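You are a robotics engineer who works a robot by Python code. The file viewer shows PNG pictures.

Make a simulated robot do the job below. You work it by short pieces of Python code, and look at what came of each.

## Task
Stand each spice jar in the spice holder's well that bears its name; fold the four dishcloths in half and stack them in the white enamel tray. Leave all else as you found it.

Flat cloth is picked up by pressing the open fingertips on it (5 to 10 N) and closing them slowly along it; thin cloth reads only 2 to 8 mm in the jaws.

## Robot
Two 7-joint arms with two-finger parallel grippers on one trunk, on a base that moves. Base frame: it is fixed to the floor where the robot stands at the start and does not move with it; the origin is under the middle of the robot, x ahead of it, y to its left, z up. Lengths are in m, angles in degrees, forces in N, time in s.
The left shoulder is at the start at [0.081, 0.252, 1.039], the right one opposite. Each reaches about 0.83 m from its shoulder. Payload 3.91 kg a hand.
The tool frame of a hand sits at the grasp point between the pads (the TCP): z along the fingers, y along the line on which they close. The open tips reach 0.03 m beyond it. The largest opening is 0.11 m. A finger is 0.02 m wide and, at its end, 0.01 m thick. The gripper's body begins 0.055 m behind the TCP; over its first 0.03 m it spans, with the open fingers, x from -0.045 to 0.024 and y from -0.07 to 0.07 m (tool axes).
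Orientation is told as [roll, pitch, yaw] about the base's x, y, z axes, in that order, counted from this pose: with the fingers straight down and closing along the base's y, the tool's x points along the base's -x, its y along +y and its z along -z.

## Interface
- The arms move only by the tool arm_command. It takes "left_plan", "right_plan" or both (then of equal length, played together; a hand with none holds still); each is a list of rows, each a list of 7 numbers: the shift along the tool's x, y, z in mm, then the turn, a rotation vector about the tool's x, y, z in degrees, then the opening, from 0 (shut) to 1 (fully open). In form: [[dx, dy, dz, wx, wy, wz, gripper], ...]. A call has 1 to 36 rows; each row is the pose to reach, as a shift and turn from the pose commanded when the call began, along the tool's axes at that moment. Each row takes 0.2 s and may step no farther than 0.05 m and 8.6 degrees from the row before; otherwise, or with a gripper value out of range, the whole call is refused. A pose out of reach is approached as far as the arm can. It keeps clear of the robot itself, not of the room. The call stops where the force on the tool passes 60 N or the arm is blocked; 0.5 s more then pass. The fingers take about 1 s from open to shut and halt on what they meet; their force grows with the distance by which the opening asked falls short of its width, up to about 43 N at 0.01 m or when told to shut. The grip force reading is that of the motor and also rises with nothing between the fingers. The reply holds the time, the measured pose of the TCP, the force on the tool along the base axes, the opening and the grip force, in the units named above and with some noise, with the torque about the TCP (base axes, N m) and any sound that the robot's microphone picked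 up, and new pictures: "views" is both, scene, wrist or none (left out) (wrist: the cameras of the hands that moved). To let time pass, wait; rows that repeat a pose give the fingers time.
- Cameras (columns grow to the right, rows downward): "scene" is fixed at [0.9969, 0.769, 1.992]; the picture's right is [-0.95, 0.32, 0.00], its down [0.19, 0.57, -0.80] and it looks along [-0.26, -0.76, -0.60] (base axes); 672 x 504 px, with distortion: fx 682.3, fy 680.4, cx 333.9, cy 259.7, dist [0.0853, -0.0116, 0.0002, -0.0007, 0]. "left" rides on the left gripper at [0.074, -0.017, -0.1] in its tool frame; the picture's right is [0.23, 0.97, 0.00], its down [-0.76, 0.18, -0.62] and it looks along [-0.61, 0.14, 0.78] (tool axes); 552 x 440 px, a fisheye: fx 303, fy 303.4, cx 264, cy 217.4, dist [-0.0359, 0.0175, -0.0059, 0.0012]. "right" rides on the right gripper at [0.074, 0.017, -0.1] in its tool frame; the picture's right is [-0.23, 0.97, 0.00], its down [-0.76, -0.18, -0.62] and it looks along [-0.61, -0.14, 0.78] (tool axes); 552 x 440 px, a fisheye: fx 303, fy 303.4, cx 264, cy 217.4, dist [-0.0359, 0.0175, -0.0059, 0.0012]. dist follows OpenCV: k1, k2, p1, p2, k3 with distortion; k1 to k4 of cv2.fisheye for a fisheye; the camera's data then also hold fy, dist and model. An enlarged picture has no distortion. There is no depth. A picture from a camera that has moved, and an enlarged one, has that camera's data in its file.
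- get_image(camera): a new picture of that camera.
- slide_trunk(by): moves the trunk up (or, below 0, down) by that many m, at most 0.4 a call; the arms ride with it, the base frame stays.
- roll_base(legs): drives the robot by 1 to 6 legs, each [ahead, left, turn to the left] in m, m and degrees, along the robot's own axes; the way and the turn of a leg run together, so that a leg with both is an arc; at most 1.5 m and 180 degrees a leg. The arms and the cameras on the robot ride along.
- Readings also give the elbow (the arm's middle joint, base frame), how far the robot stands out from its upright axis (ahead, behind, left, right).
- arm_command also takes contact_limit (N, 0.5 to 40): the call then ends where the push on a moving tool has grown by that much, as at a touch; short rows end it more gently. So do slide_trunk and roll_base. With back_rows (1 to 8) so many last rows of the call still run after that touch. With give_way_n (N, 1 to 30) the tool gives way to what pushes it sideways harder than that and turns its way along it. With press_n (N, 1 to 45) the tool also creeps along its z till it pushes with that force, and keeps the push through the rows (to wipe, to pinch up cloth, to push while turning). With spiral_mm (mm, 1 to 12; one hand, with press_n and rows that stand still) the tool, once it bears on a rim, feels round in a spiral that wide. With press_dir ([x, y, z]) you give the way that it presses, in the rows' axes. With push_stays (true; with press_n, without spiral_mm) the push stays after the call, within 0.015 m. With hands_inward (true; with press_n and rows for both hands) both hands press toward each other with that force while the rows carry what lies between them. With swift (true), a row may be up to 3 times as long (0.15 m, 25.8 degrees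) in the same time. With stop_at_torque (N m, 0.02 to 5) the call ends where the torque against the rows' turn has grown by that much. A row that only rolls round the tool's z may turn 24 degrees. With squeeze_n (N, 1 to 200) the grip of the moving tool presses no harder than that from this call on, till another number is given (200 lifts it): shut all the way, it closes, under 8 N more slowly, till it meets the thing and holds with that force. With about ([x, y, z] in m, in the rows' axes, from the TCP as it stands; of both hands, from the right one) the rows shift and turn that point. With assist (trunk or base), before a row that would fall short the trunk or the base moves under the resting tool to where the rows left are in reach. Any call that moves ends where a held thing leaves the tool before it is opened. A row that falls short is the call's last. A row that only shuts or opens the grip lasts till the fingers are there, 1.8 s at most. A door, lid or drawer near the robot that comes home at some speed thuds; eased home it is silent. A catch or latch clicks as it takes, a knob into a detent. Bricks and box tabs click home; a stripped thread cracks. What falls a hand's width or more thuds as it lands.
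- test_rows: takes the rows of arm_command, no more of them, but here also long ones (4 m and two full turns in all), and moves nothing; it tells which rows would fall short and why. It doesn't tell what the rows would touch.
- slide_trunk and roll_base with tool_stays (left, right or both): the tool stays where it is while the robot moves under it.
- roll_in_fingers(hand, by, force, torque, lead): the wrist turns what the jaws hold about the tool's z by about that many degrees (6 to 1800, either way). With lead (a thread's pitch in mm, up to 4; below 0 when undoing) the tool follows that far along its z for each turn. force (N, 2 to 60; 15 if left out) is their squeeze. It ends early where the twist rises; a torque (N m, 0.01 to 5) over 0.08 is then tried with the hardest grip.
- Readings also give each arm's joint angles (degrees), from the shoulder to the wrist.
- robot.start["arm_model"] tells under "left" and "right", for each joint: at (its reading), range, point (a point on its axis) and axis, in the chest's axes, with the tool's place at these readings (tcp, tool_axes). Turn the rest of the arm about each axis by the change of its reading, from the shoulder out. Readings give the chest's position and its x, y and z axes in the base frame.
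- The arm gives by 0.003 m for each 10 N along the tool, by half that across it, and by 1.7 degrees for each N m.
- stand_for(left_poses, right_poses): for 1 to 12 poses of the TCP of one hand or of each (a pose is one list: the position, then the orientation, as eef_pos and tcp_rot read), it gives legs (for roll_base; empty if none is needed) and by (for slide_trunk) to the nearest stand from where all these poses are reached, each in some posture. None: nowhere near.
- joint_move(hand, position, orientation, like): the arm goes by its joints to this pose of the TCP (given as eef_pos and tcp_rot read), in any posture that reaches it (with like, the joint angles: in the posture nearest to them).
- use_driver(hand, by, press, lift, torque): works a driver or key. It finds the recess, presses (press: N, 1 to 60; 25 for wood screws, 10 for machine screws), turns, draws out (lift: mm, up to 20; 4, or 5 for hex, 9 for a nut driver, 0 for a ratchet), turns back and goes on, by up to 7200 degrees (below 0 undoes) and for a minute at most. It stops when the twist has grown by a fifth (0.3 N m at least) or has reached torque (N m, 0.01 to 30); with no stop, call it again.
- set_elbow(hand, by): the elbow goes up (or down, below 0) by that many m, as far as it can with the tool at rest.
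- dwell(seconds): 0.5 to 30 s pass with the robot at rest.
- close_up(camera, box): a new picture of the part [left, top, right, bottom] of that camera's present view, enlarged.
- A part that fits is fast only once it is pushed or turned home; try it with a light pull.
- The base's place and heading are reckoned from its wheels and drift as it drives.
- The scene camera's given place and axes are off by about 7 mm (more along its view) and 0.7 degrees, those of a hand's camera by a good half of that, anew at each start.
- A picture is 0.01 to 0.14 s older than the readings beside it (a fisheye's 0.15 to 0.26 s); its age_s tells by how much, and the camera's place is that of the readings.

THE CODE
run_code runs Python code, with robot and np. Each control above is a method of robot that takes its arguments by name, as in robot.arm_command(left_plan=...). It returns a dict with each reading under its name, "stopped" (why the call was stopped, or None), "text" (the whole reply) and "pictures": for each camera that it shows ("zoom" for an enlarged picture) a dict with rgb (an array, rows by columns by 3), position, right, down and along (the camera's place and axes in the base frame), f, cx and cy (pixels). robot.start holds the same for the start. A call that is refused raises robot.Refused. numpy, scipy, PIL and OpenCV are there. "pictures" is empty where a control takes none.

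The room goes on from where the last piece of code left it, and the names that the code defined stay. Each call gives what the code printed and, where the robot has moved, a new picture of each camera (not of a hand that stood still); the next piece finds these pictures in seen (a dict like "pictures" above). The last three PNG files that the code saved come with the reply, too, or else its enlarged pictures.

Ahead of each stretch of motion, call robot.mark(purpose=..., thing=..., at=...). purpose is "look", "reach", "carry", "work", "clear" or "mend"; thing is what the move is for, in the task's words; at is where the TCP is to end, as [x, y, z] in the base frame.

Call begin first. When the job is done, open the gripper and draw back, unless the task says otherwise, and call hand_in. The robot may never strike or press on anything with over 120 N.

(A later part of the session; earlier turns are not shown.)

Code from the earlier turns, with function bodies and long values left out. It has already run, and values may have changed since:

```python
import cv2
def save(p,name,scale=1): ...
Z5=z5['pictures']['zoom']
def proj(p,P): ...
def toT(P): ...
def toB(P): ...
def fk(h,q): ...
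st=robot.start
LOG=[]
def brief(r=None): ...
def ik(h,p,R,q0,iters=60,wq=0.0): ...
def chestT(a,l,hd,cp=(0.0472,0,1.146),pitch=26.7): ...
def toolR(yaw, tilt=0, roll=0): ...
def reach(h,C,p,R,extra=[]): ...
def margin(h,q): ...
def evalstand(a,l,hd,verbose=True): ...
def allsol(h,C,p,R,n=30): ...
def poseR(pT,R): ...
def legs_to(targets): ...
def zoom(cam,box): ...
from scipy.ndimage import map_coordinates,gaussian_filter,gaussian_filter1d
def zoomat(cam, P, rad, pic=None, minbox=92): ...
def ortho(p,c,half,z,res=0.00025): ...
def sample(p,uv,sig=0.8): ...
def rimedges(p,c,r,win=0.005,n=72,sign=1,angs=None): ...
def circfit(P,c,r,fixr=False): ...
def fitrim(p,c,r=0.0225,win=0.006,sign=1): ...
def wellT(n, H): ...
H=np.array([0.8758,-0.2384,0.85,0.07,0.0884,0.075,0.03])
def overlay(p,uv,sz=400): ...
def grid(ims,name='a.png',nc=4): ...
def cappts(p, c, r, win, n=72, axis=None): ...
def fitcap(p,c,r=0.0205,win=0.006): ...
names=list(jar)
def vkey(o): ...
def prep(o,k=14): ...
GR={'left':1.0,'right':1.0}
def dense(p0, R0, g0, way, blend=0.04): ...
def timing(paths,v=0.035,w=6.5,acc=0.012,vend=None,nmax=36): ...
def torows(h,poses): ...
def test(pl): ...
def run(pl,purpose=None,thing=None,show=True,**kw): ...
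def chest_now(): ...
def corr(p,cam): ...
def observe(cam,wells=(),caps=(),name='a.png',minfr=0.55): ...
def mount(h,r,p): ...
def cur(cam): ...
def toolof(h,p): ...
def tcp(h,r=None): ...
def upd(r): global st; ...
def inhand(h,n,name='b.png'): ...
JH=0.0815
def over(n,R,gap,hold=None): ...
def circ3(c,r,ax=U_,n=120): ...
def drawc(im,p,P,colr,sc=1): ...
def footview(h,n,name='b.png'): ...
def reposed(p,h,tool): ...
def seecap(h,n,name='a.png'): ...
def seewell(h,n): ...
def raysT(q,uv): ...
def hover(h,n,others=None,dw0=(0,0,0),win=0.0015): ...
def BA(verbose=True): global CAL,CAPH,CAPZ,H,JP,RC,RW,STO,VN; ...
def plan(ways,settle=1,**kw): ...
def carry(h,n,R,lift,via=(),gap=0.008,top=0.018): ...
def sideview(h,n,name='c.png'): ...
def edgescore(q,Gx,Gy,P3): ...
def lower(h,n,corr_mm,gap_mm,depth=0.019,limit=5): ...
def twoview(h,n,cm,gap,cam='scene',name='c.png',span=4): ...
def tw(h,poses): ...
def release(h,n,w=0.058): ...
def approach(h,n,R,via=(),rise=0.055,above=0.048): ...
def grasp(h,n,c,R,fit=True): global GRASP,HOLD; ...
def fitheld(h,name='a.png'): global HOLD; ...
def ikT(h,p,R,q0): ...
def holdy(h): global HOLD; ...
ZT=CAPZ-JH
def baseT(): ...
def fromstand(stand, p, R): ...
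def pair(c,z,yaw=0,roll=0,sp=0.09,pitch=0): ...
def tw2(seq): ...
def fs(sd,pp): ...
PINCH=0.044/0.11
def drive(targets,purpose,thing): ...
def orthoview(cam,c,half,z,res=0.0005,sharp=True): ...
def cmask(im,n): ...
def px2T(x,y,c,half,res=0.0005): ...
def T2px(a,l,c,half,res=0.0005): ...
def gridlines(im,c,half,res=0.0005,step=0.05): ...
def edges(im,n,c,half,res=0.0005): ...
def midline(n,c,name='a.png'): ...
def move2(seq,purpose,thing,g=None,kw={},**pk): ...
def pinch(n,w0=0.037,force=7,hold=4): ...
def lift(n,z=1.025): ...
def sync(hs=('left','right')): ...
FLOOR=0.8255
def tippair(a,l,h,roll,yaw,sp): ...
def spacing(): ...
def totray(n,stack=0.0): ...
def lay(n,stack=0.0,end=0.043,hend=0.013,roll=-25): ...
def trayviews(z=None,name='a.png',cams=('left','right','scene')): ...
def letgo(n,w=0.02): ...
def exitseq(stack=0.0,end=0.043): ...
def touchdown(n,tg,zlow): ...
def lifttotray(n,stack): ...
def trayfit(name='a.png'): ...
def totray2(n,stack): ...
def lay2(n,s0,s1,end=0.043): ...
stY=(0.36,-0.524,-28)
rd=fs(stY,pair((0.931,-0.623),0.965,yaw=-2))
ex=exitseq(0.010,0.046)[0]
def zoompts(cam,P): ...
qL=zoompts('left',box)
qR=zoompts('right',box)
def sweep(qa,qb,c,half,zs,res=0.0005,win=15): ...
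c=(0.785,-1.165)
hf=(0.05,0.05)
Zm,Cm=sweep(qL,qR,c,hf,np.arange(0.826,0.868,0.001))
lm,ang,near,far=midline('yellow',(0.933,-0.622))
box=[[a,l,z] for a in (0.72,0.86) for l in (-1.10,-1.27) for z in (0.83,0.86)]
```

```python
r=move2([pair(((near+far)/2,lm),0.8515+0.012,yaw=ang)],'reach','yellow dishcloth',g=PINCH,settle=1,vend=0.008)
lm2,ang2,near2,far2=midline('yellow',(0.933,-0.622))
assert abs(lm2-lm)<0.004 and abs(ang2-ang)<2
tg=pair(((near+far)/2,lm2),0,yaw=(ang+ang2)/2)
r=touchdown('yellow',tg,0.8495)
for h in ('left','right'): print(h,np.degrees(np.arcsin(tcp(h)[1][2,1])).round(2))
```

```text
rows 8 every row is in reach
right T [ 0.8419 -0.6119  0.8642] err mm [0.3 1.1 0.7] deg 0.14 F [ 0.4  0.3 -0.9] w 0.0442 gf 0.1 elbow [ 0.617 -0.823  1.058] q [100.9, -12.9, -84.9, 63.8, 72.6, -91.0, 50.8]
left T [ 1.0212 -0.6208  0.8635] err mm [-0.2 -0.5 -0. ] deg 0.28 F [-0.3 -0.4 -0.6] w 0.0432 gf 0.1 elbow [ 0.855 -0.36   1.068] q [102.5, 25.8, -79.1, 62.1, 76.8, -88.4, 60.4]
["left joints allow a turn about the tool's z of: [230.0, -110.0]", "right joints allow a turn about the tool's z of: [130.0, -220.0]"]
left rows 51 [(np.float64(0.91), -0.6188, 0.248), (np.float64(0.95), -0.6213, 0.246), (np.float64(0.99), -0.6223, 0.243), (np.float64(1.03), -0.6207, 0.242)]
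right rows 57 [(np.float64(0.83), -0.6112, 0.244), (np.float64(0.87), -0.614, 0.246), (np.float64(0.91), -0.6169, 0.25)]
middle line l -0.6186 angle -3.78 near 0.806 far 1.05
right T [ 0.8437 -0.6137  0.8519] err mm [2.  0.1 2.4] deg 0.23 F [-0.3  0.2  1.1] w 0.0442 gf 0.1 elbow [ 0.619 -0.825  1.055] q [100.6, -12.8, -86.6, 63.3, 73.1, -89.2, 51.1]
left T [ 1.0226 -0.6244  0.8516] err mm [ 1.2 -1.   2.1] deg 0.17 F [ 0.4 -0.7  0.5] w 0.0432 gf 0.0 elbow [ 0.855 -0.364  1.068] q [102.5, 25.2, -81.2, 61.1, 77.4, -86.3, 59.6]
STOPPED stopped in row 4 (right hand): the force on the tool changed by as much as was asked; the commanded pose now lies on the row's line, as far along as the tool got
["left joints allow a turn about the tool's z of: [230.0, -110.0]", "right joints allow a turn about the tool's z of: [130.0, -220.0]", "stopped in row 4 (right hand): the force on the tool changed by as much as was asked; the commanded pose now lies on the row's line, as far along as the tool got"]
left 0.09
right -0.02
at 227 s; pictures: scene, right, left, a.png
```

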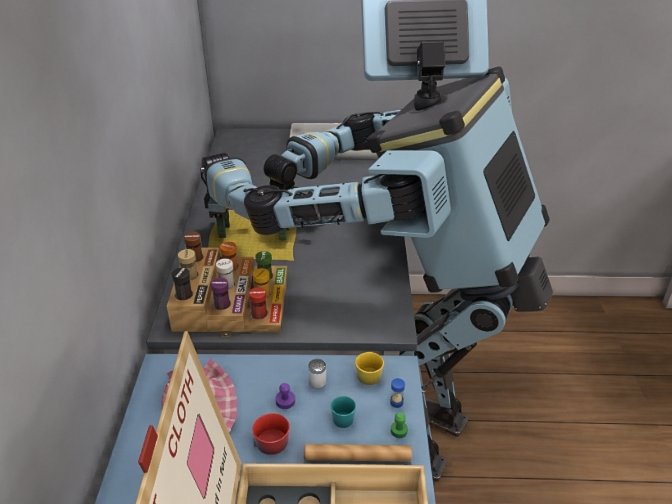

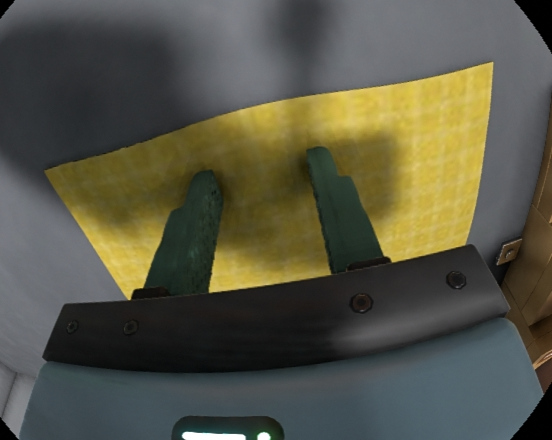

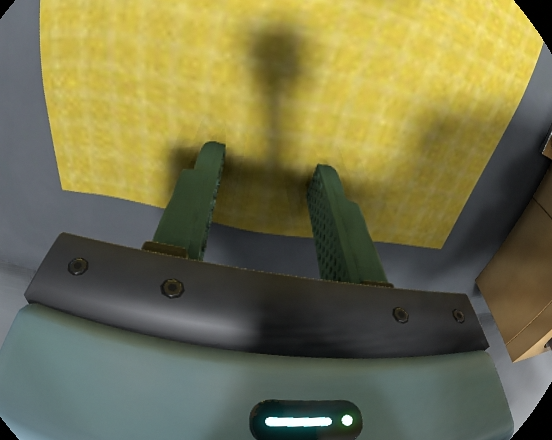

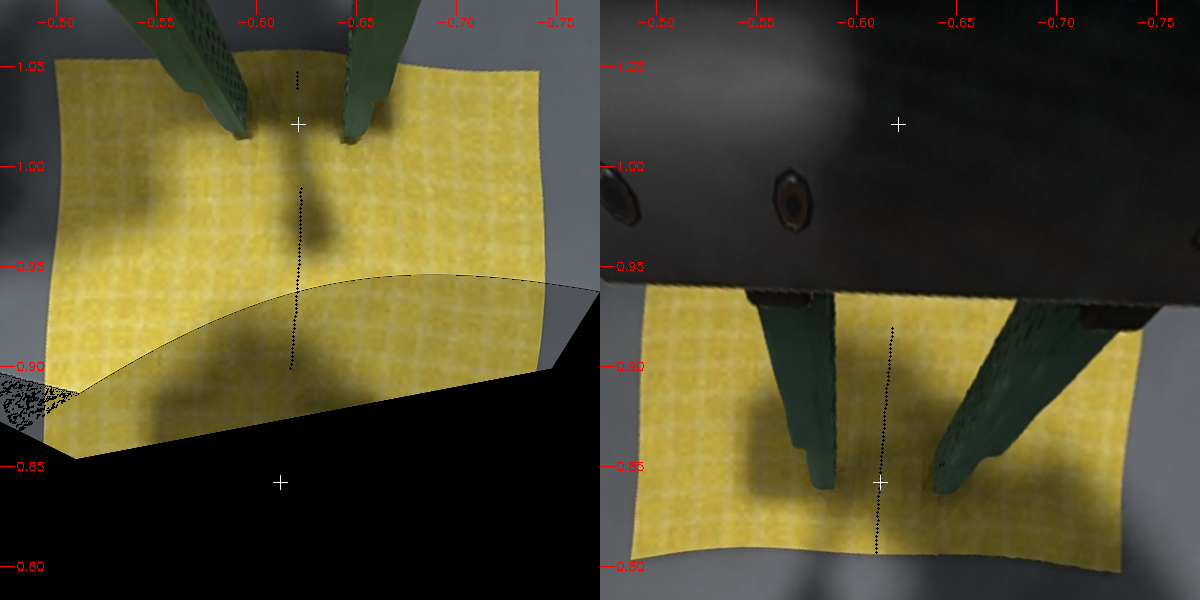

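```python
def pinch(n,w0=0.038,force=7,hold=4,steps=10):
    ws=[w0]*hold+list(np.linspace(w0,0,steps+1)[1:])
    rows=[[0,0,0,0,0,0,float(round(w/0.11,4))] for w in ws]
    robot.mark(purpose='work',thing=n+' dishcloth',at=[float(x) for x in toB(tcp('right')[0])])
    r=upd(robot.arm_command(left_plan=rows,right_plan=rows,press_n=force,squeeze_n=200));GR['left']=GR['right']=0.0
    for h in ('left','right'): print(h,tcp(h)[0],'F',toT(r[h+'_ft_force']).round(1),'w',r[h+'_gripper_width'],'gf',r[h+'_gripper_force'])
    print(r['stopped']);return r
r=pinch('yellow')
c=(0.933,-0.622);grid([gridlines(orthoview(cam,c,0.15,ZT+0.001),c,0.15) for cam in ('left','right')],nc=2)
```

```text
left [ 1.0219 -0.6241  0.8505] F [-1.   2.7  7.7] w 0.0019 gf 43.4
right [ 0.8416 -0.6138  0.8527] F [ 0.7 -1.4  6.2] w 0.0019 gf 19.6
None
at 241 s; pictures: scene, right, left, a.png
```

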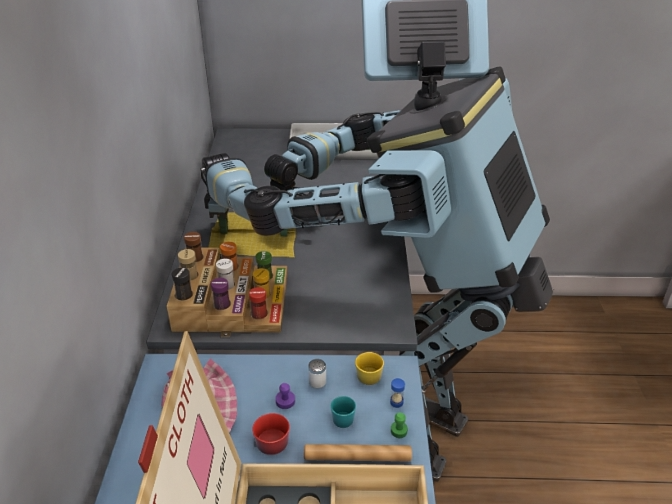

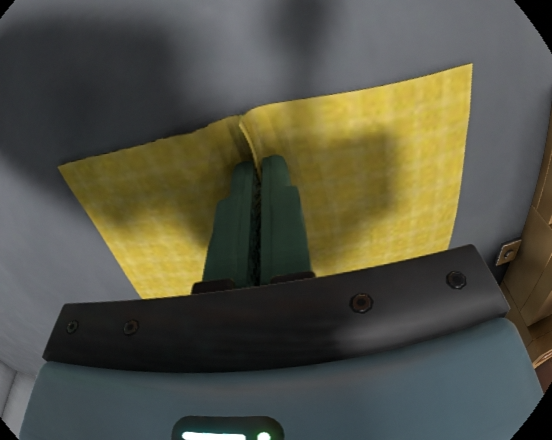

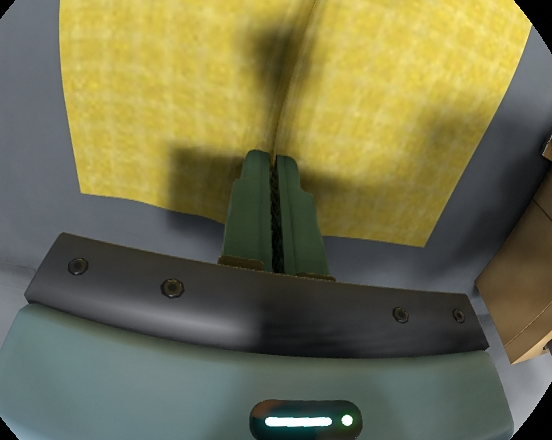

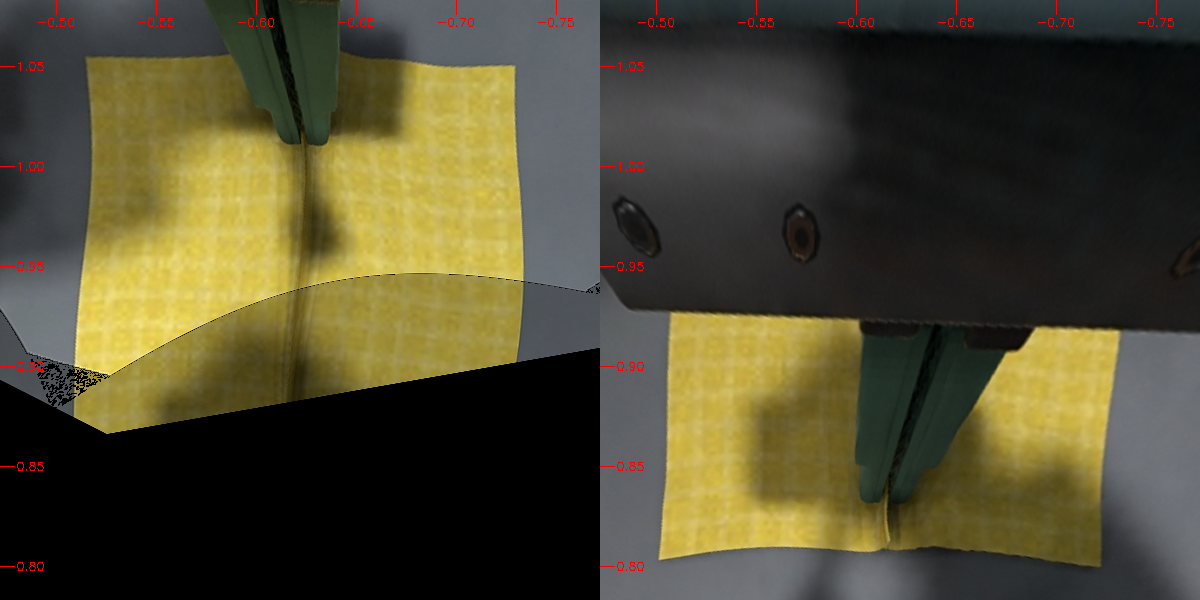

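```python
r=lift('yellow',1.04)
assert r['stopped'] is None and st['left_gripper_width']>0.001 and st['right_gripper_width']>0.001
save(zoom('scene',[185,150,325,255]),'b.png',1.3)
r=drive([(0.302,-0.730,-55.3)],'carry','yellow dishcloth')
trayfit()
```

```text
rows 13 every row is in reach
right T [ 0.8447 -0.6154  1.0355] err mm [ 3.1 -1.6 -4.5] deg 0.66 F [-1.4 -0.3  0.7] w 0.0018 gf 19.8 elbow [ 0.629 -0.826  1.171] q [120.9, -13.3, -79.6, 63.5, 89.8, -100.5, 52.6]
left T [ 1.0225 -0.623   1.0368] err mm [ 0.6  1.1 -3.2] deg 0.12 F [ 0.7  0.2 -0.1] w 0.0019 gf 43.5 elbow [ 0.863 -0.369  1.156] q [117.8, 25.3, -75.3, 62.1, 83.6, -103.7, 60.7]
["left joints allow a turn about the tool's z of: [230.0, -110.0]", "right joints allow a turn about the tool's z of: [120.0, -220.0]"]
legs [[0.0985, -0.1939, -27.9]] stopped None base [  0.303  -0.732 -55.2  ]
left [ 0.8453 -1.1286  1.0384] F [0.  0.9 0.3] w 0.0019 elbow [ 0.821 -0.828  1.155]
right [ 0.6928 -1.0382  1.0359] F [ 0.3 -0.2  0. ] w 0.0018 elbow [ 0.401 -1.123  1.171]
at 246 s; pictures: scene, right, left, b.png, a.png
```

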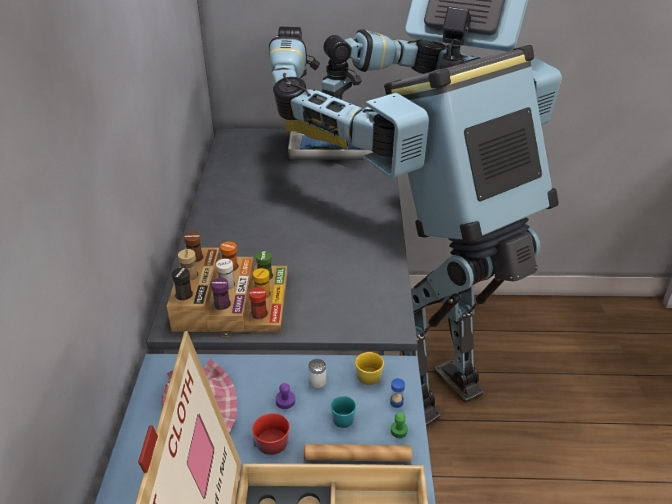

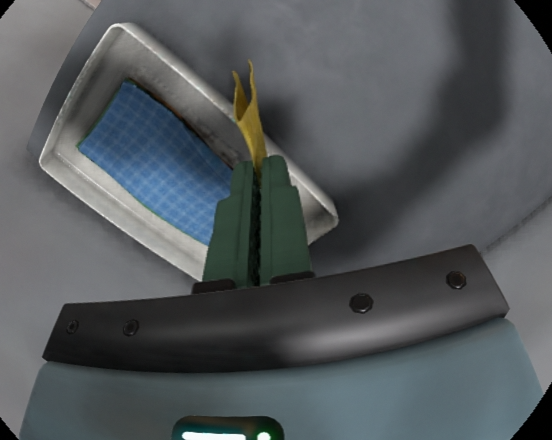

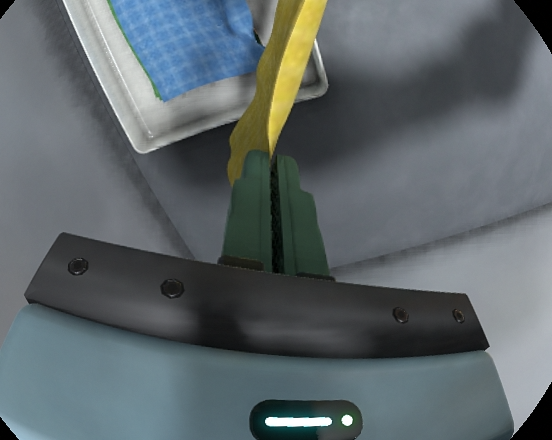

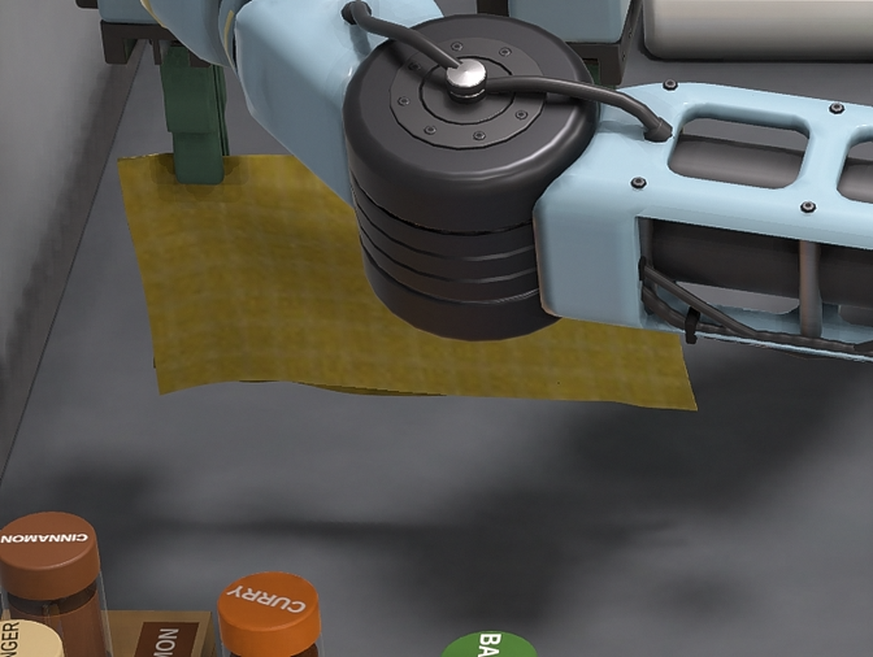

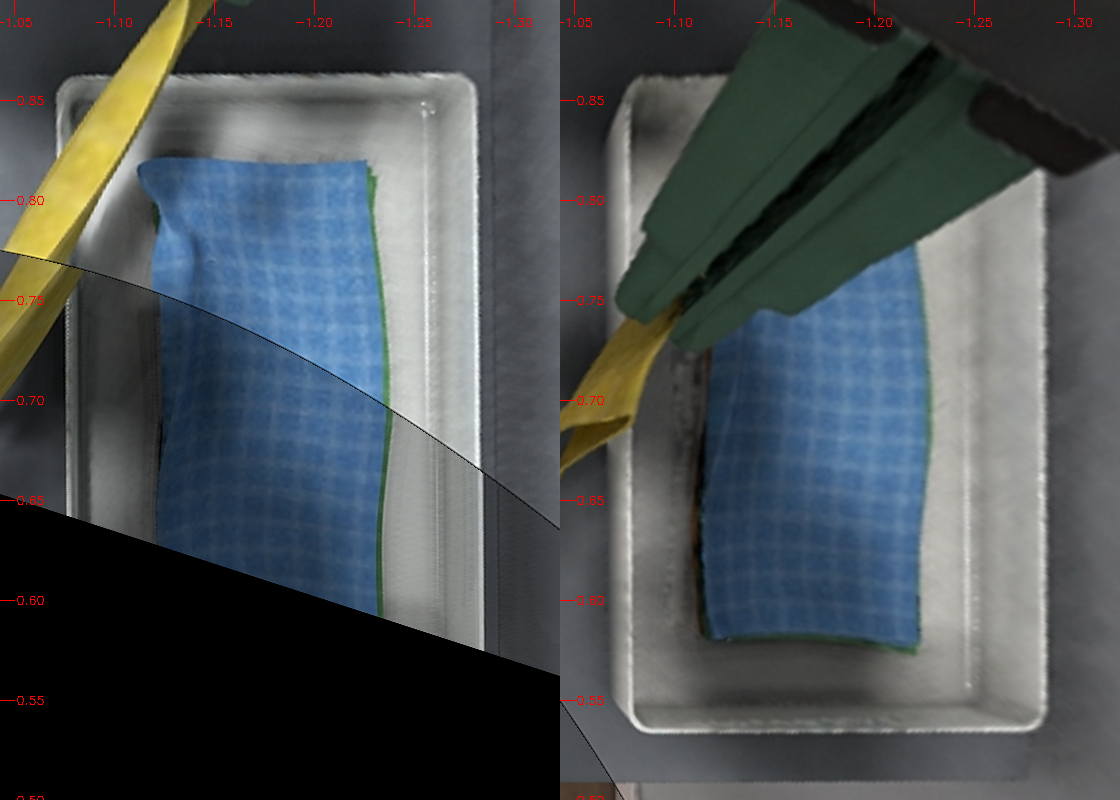

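```python
TRAY=dict(a=0.6995,l=-1.179,yaw=0.4)
r=totray2('yellow',0.007)
trayviews(z=FLOOR+0.018,cams=('left','right'))
```

```text
rows 18 every row is in reach
right T [ 0.6118 -1.2454  0.9809] err mm [ 0.2 -0.6 -1. ] deg 0.3 F [-0.3  0.2  0.1] w 0.0018 gf 19.8 elbow [ 0.305 -1.212  1.165] q [121.1, 8.9, -94.5, 78.4, 71.2, -93.3, 13.7]
left T [ 0.7875 -1.2434  0.9802] err mm [ 0.3  0.2 -1.7] deg 0.16 F [-0.3 -0.2  0.7] w 0.0019 gf 42.7 elbow [ 0.792 -0.859  1.107] q [108.3, 18.3, -71.5, 63.0, 72.2, -75.6, 98.0]
["left joints allow a turn about the tool's z of: [270.0, -80.0]", "right joints allow a turn about the tool's z of: [170.0, -180.0]"]
at 253 s; pictures: scene, right, left, a.png
```

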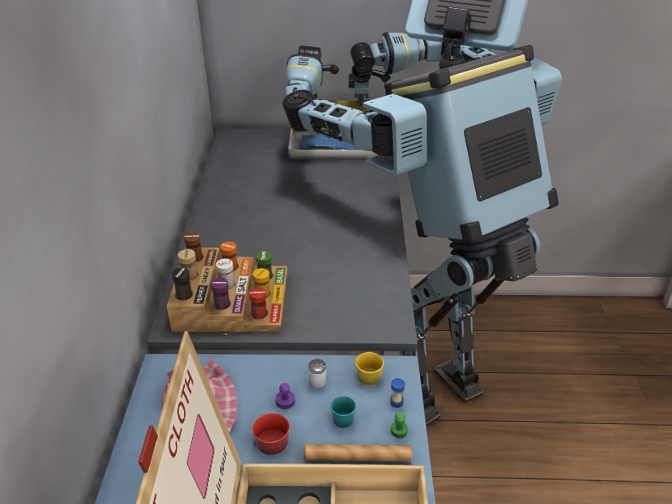

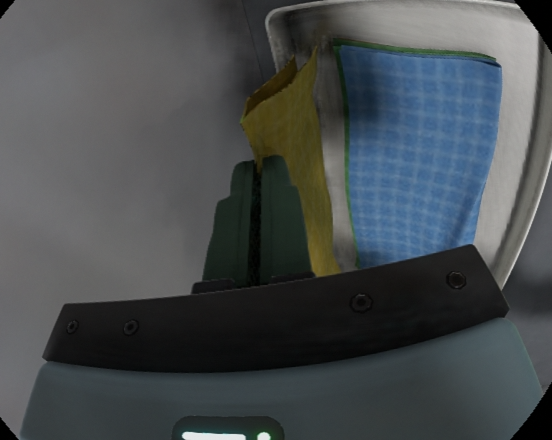

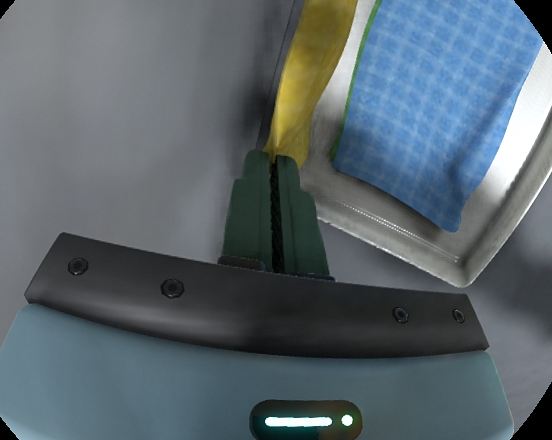

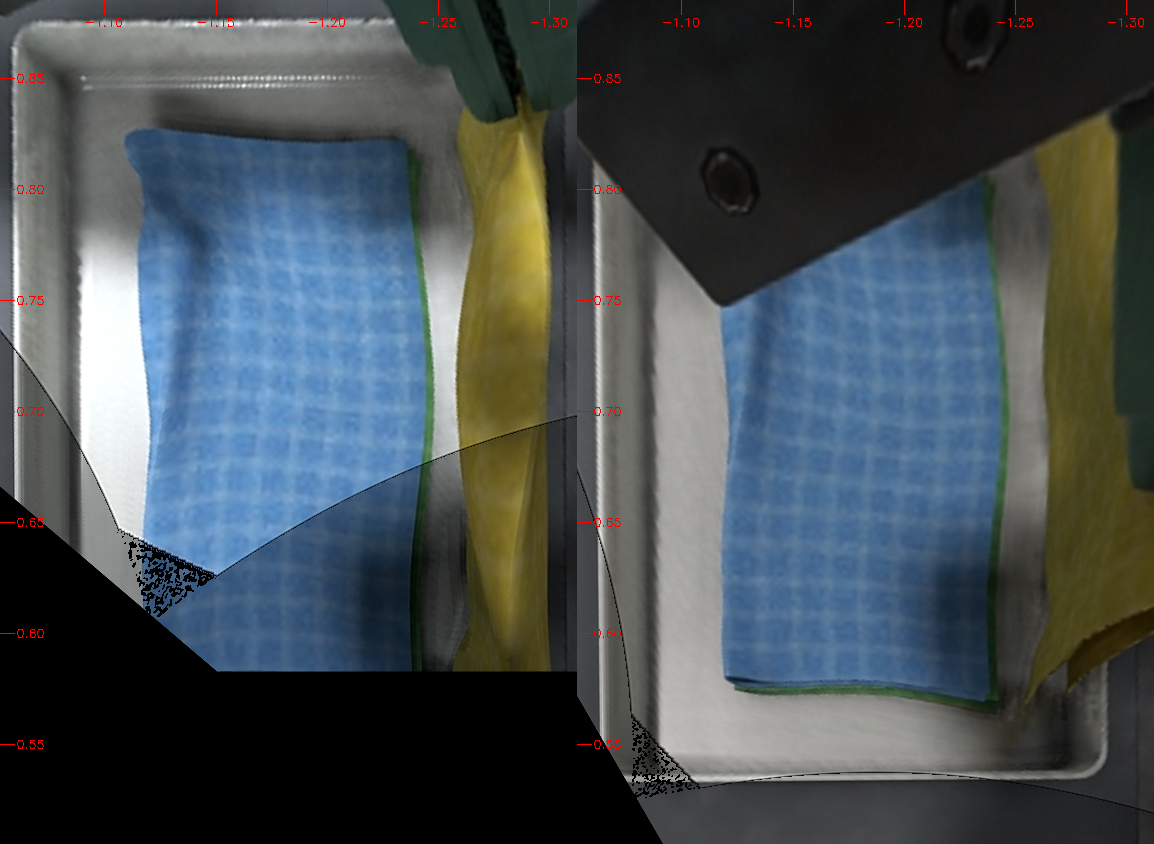

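```python
sp=spacing();a,l,y=TRAY['a'],TRAY['l'],TRAY['yaw']
pts=[(-0.057,0.112),(-0.020,0.080),(0.019,0.047),(0.044,0.029)]
r=move2([dict(tippair(a,l+dl,h,-25,y,sp),b=0.02) for dl,h in pts],'carry','yellow dishcloth',g=0.0,v=0.012,acc=0.005,vend=0.003,settle=1)
trayviews(z=FLOOR+0.014,cams=('left','right'))
```

```text
rows 17 every row is in reach
right T [ 0.6108 -1.1241  0.8802] err mm [-0.8 -0.3  0.4] deg 0.46 F [-0.3 -0.2 -0.1] w 0.0018 gf 19.5 elbow [ 0.34  -1.187  1.109] q [111.7, 1.2, -100.3, 89.3, 64.4, -93.9, 34.3]
left T [ 0.7867 -1.1241  0.8797] err mm [-0.6 -1.6 -0.2] deg 0.16 F [-0.3  0.9  0.3] w 0.0019 gf 43.5 elbow [ 0.849 -0.741  1.044] q [94.3, 39.5, -73.9, 94.6, 65.2, -69.1, 109.3]
["left joints allow a turn about the tool's z of: [290.0, -120.0]", "right joints allow a turn about the tool's z of: [150.0, -210.0]"]
at 257 s; pictures: scene, right, left, a.png
```

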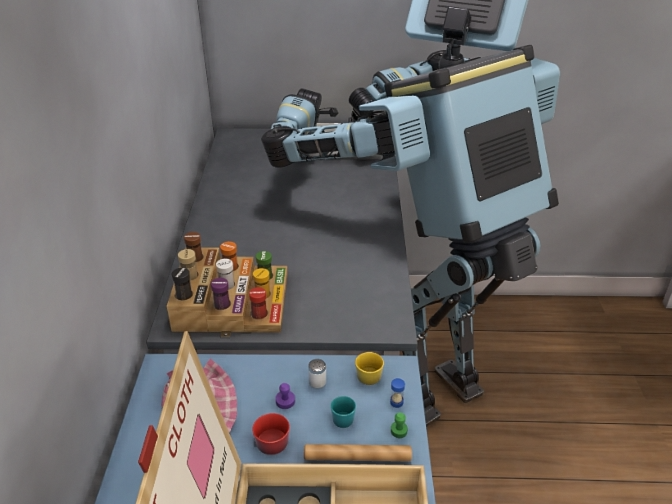

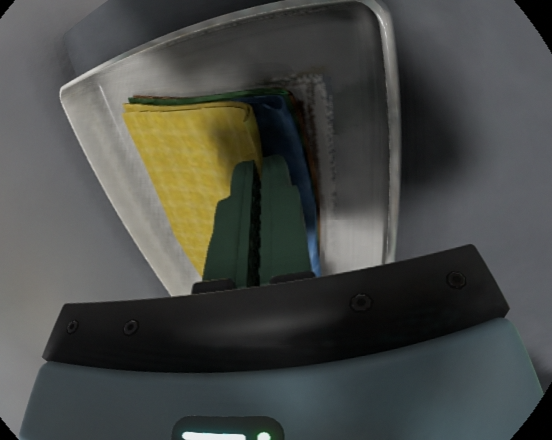

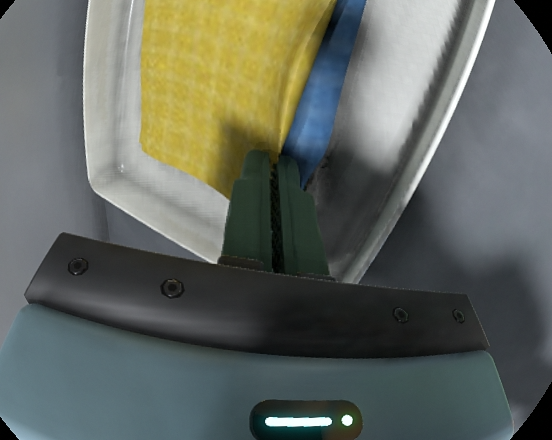

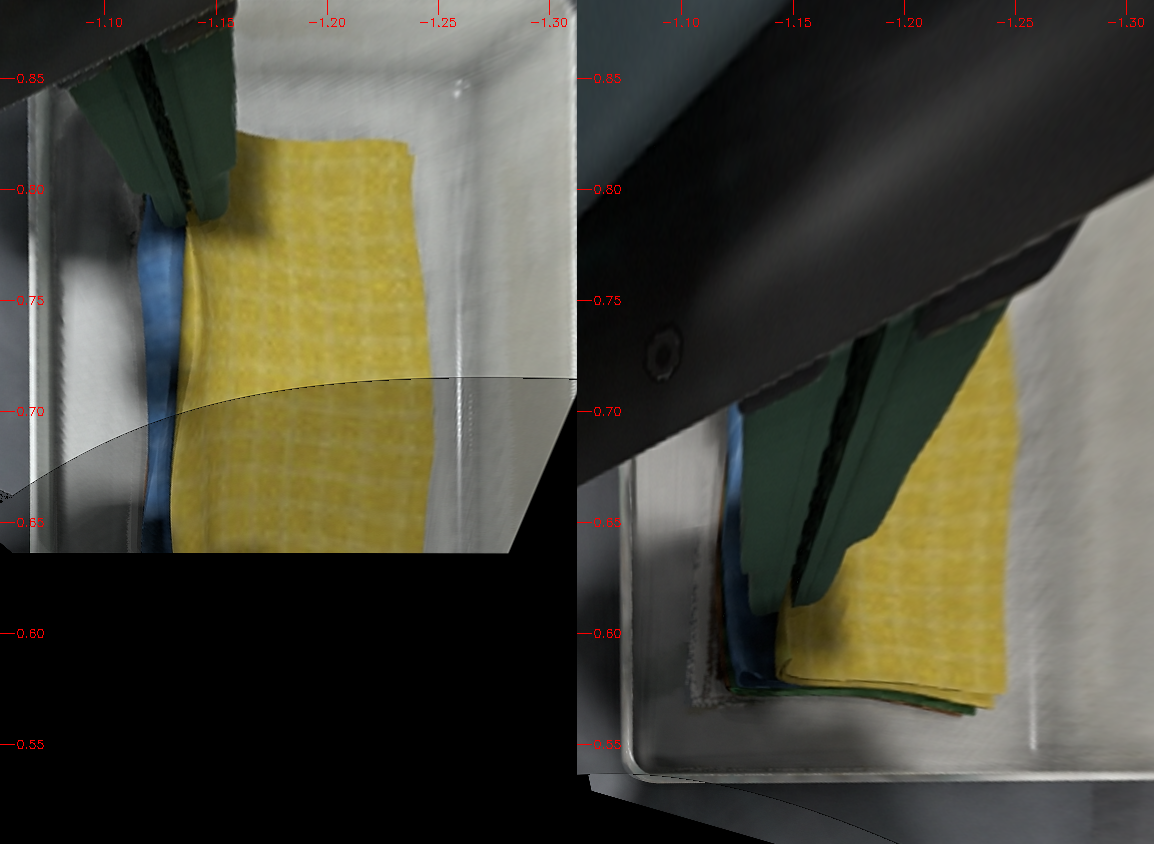

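```python
letgo('yellow')
ex=exitseq(0.016,0.044)[0]
fin={'left':(np.array([0.82,-0.965,1.02]),toolR(-15,0)),'right':(np.array([0.585,-0.965,1.02]),toolR(-15,0))}
r=move2([dict(ex,b=0.03),fin],'clear','yellow dishcloth',g=1.0,settle=1,v=0.03,acc=0.005)
box=[[a,l,z] for a in (0.54,0.86) for l in (-1.09,-1.28) for z in (0.83,0.86)]
qL=zoompts('left',box);qR=zoompts('right',box)
grid([cv2.resize(qL['rgb'],(850,850)),cv2.resize(qR['rgb'],(850,850))],'b.png',nc=2)
trayviews(z=FLOOR+0.014)
```

```text
rows 14 every row is in reach
right T [ 0.5837 -0.9655  1.0201] err mm [-1.3 -0.5  0.1] deg 0.25 F [ 0.7  0.5 -0.3] w 0.1084 gf 0.0 elbow [ 0.363 -1.169  1.15 ] q [117.4, -2.9, -79.1, 100.1, 93.2, -100.5, 63.2]
left T [ 0.822  -0.9667  1.0201] err mm [ 2.  -1.7  0.1] deg 0.5 F [0.3 0.2 0.2] w 0.1087 gf 0.0 elbow [ 0.877 -0.674  1.13 ] q [110.9, 53.8, -70.6, 105.9, 91.4, -105.5, 91.9]
["left joints allow a turn about the tool's z of: [260.0, -80.0]", "right joints allow a turn about the tool's z of: [110.0, -230.0]"]
at 260 s; pictures: scene, right, left, b.png, a.png
```

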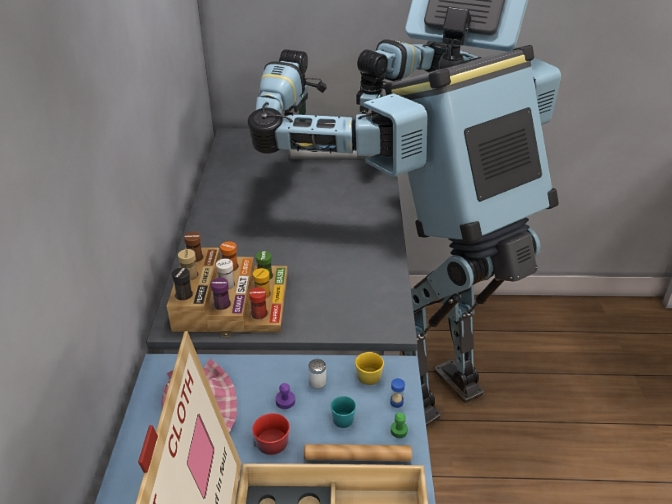

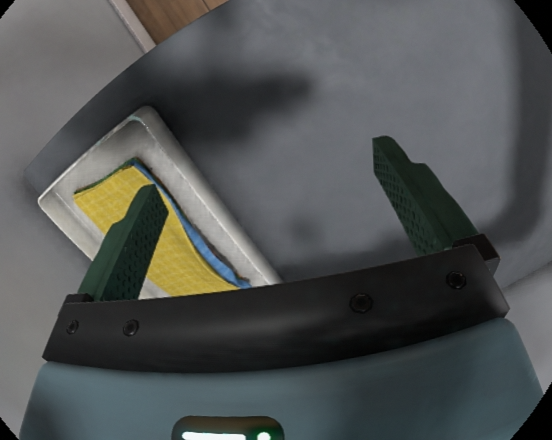

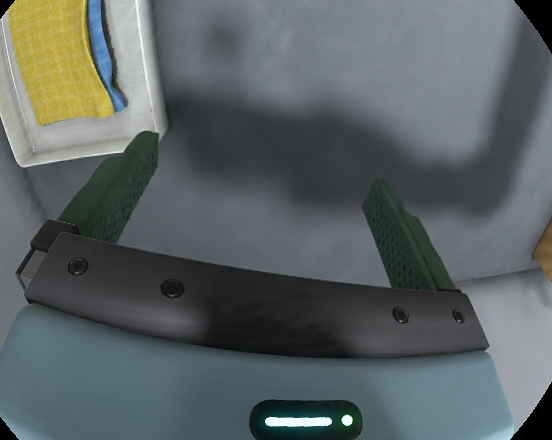

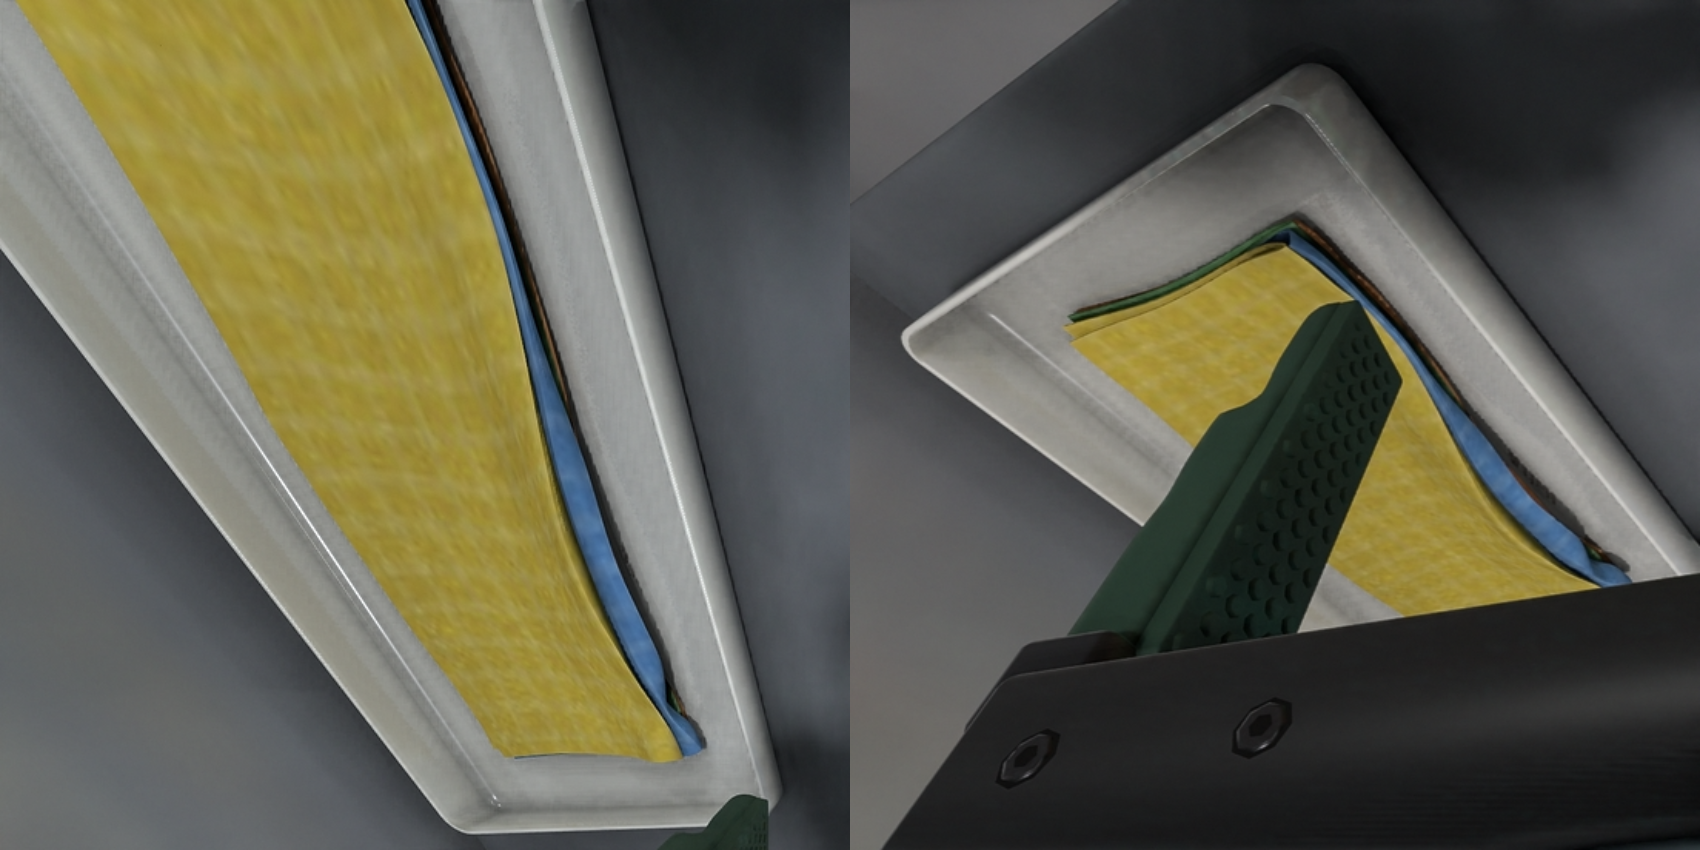

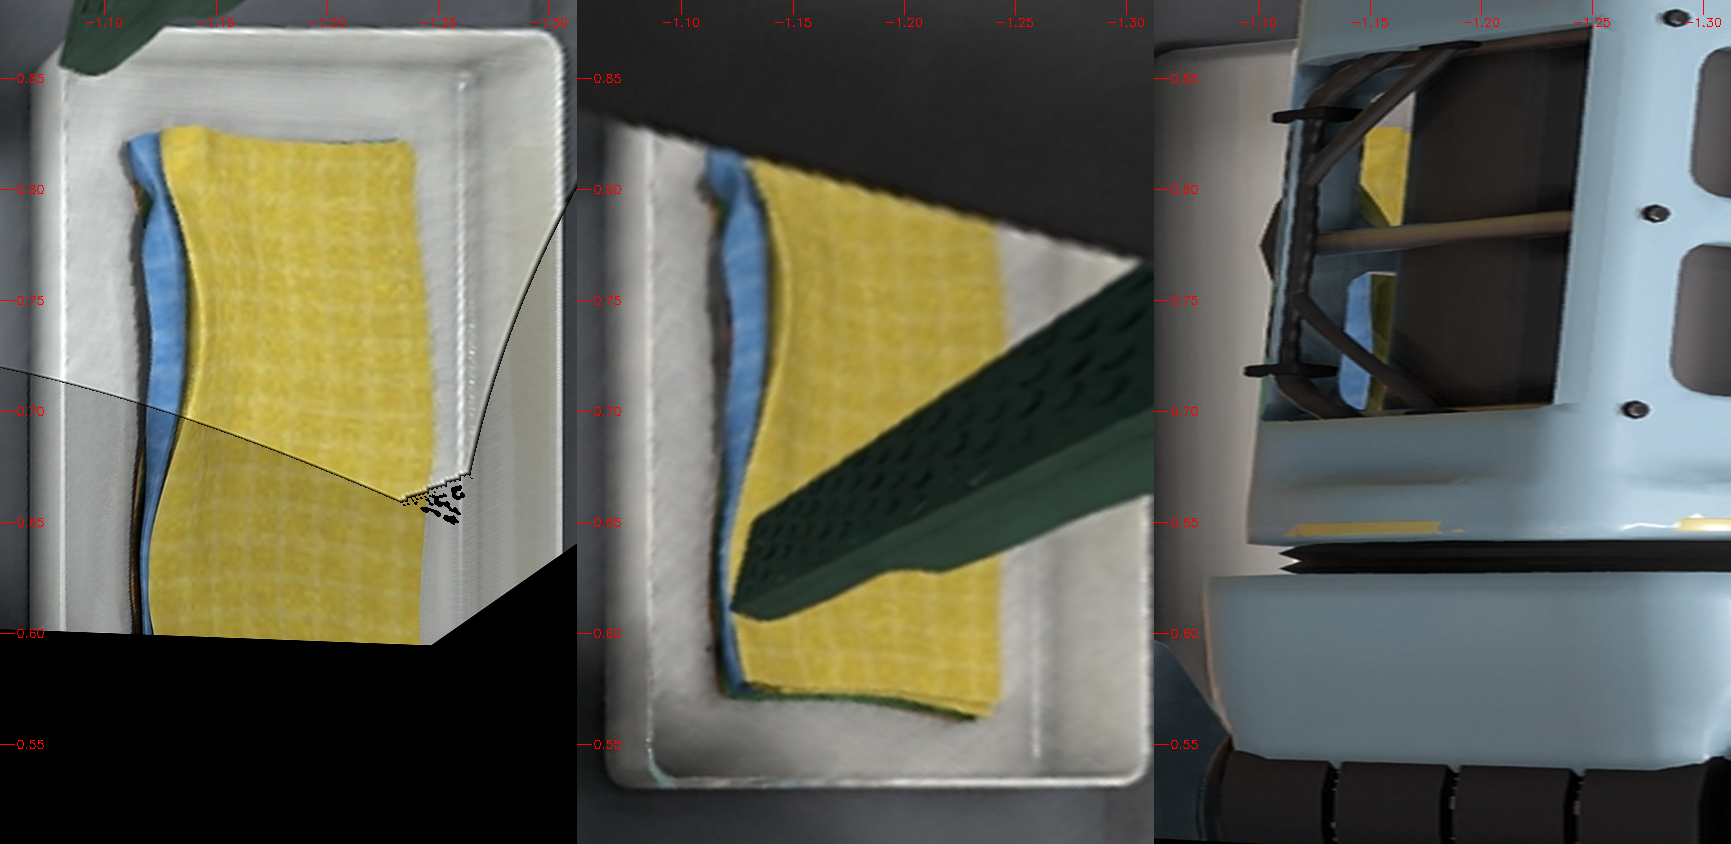

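```python
zj=zoom('scene',[160,225,300,345]);q=corr(zj,'scene');ims=[]
for n in names:
    c0=wellT(n,H)+[0,0,JH-0.0148];c,r_,uv,near,fr=fitcap(q,c0,win=0.004);print(n,((c-c0)*1000).round(1)[:2],round(r_,4),round(fr,2))
zb=zoom('scene',[100,310,440,504])
save(np.hstack([Z5['rgb'],zb['rgb']]),'a.png');save(zj,'b.png',1.3)
print([ (l['time'],[x for x in l['text'].split('\n') if 'sound' in x.lower() or 'heard' in x.lower()]) for l in LOG if 'sound' in l['text'].lower() or 'heard' in l['text'].lower()])
```

```text
salt [-1.  -1.8] 0.0208 0.99
pepper [-0.5 -1.2] 0.0206 0.86
curry [-0.4 -1.1] 0.0207 1.0
cinnamon [-0.7 -1. ] 0.0207 0.9
ginger [-0.3 -0.7] 0.0208 0.96
turmeric [-1.2 -1.6] 0.0207 0.99
paprika [-0.5 -0.6] 0.0207 0.92
sumac [-0.2 -0.5] 0.0207 0.86
basil [-0.5 -0.8] 0.0207 0.9
[]
at 260 s; pictures: a.png, b.png
```

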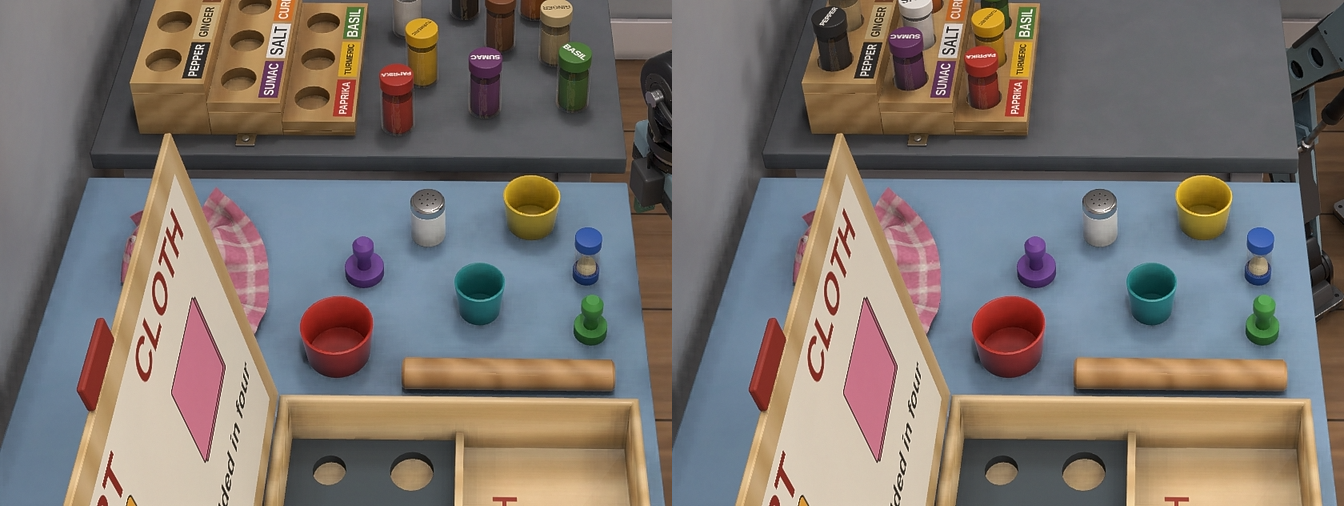

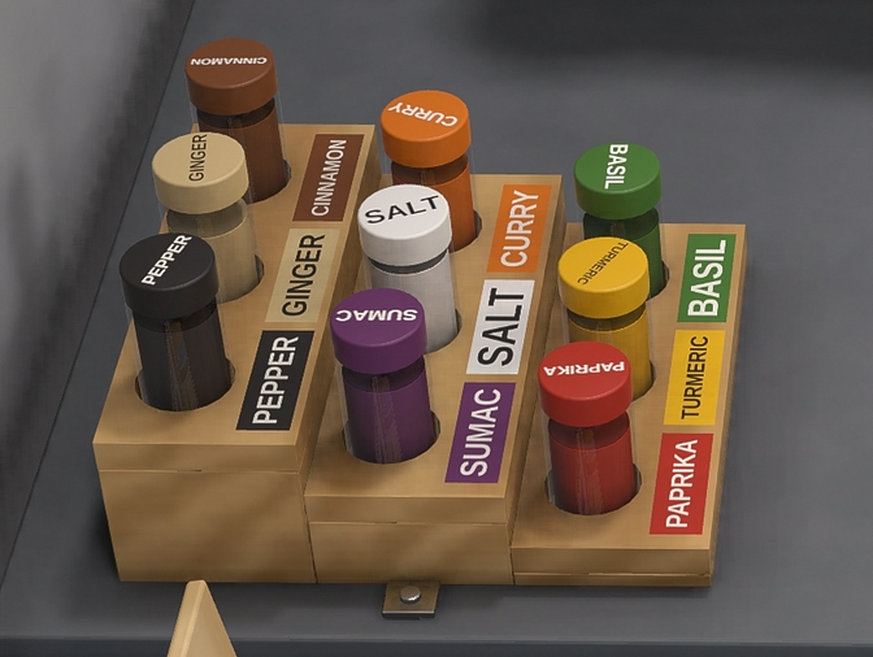

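Request:
hand_in()

```text
Handed in.
```

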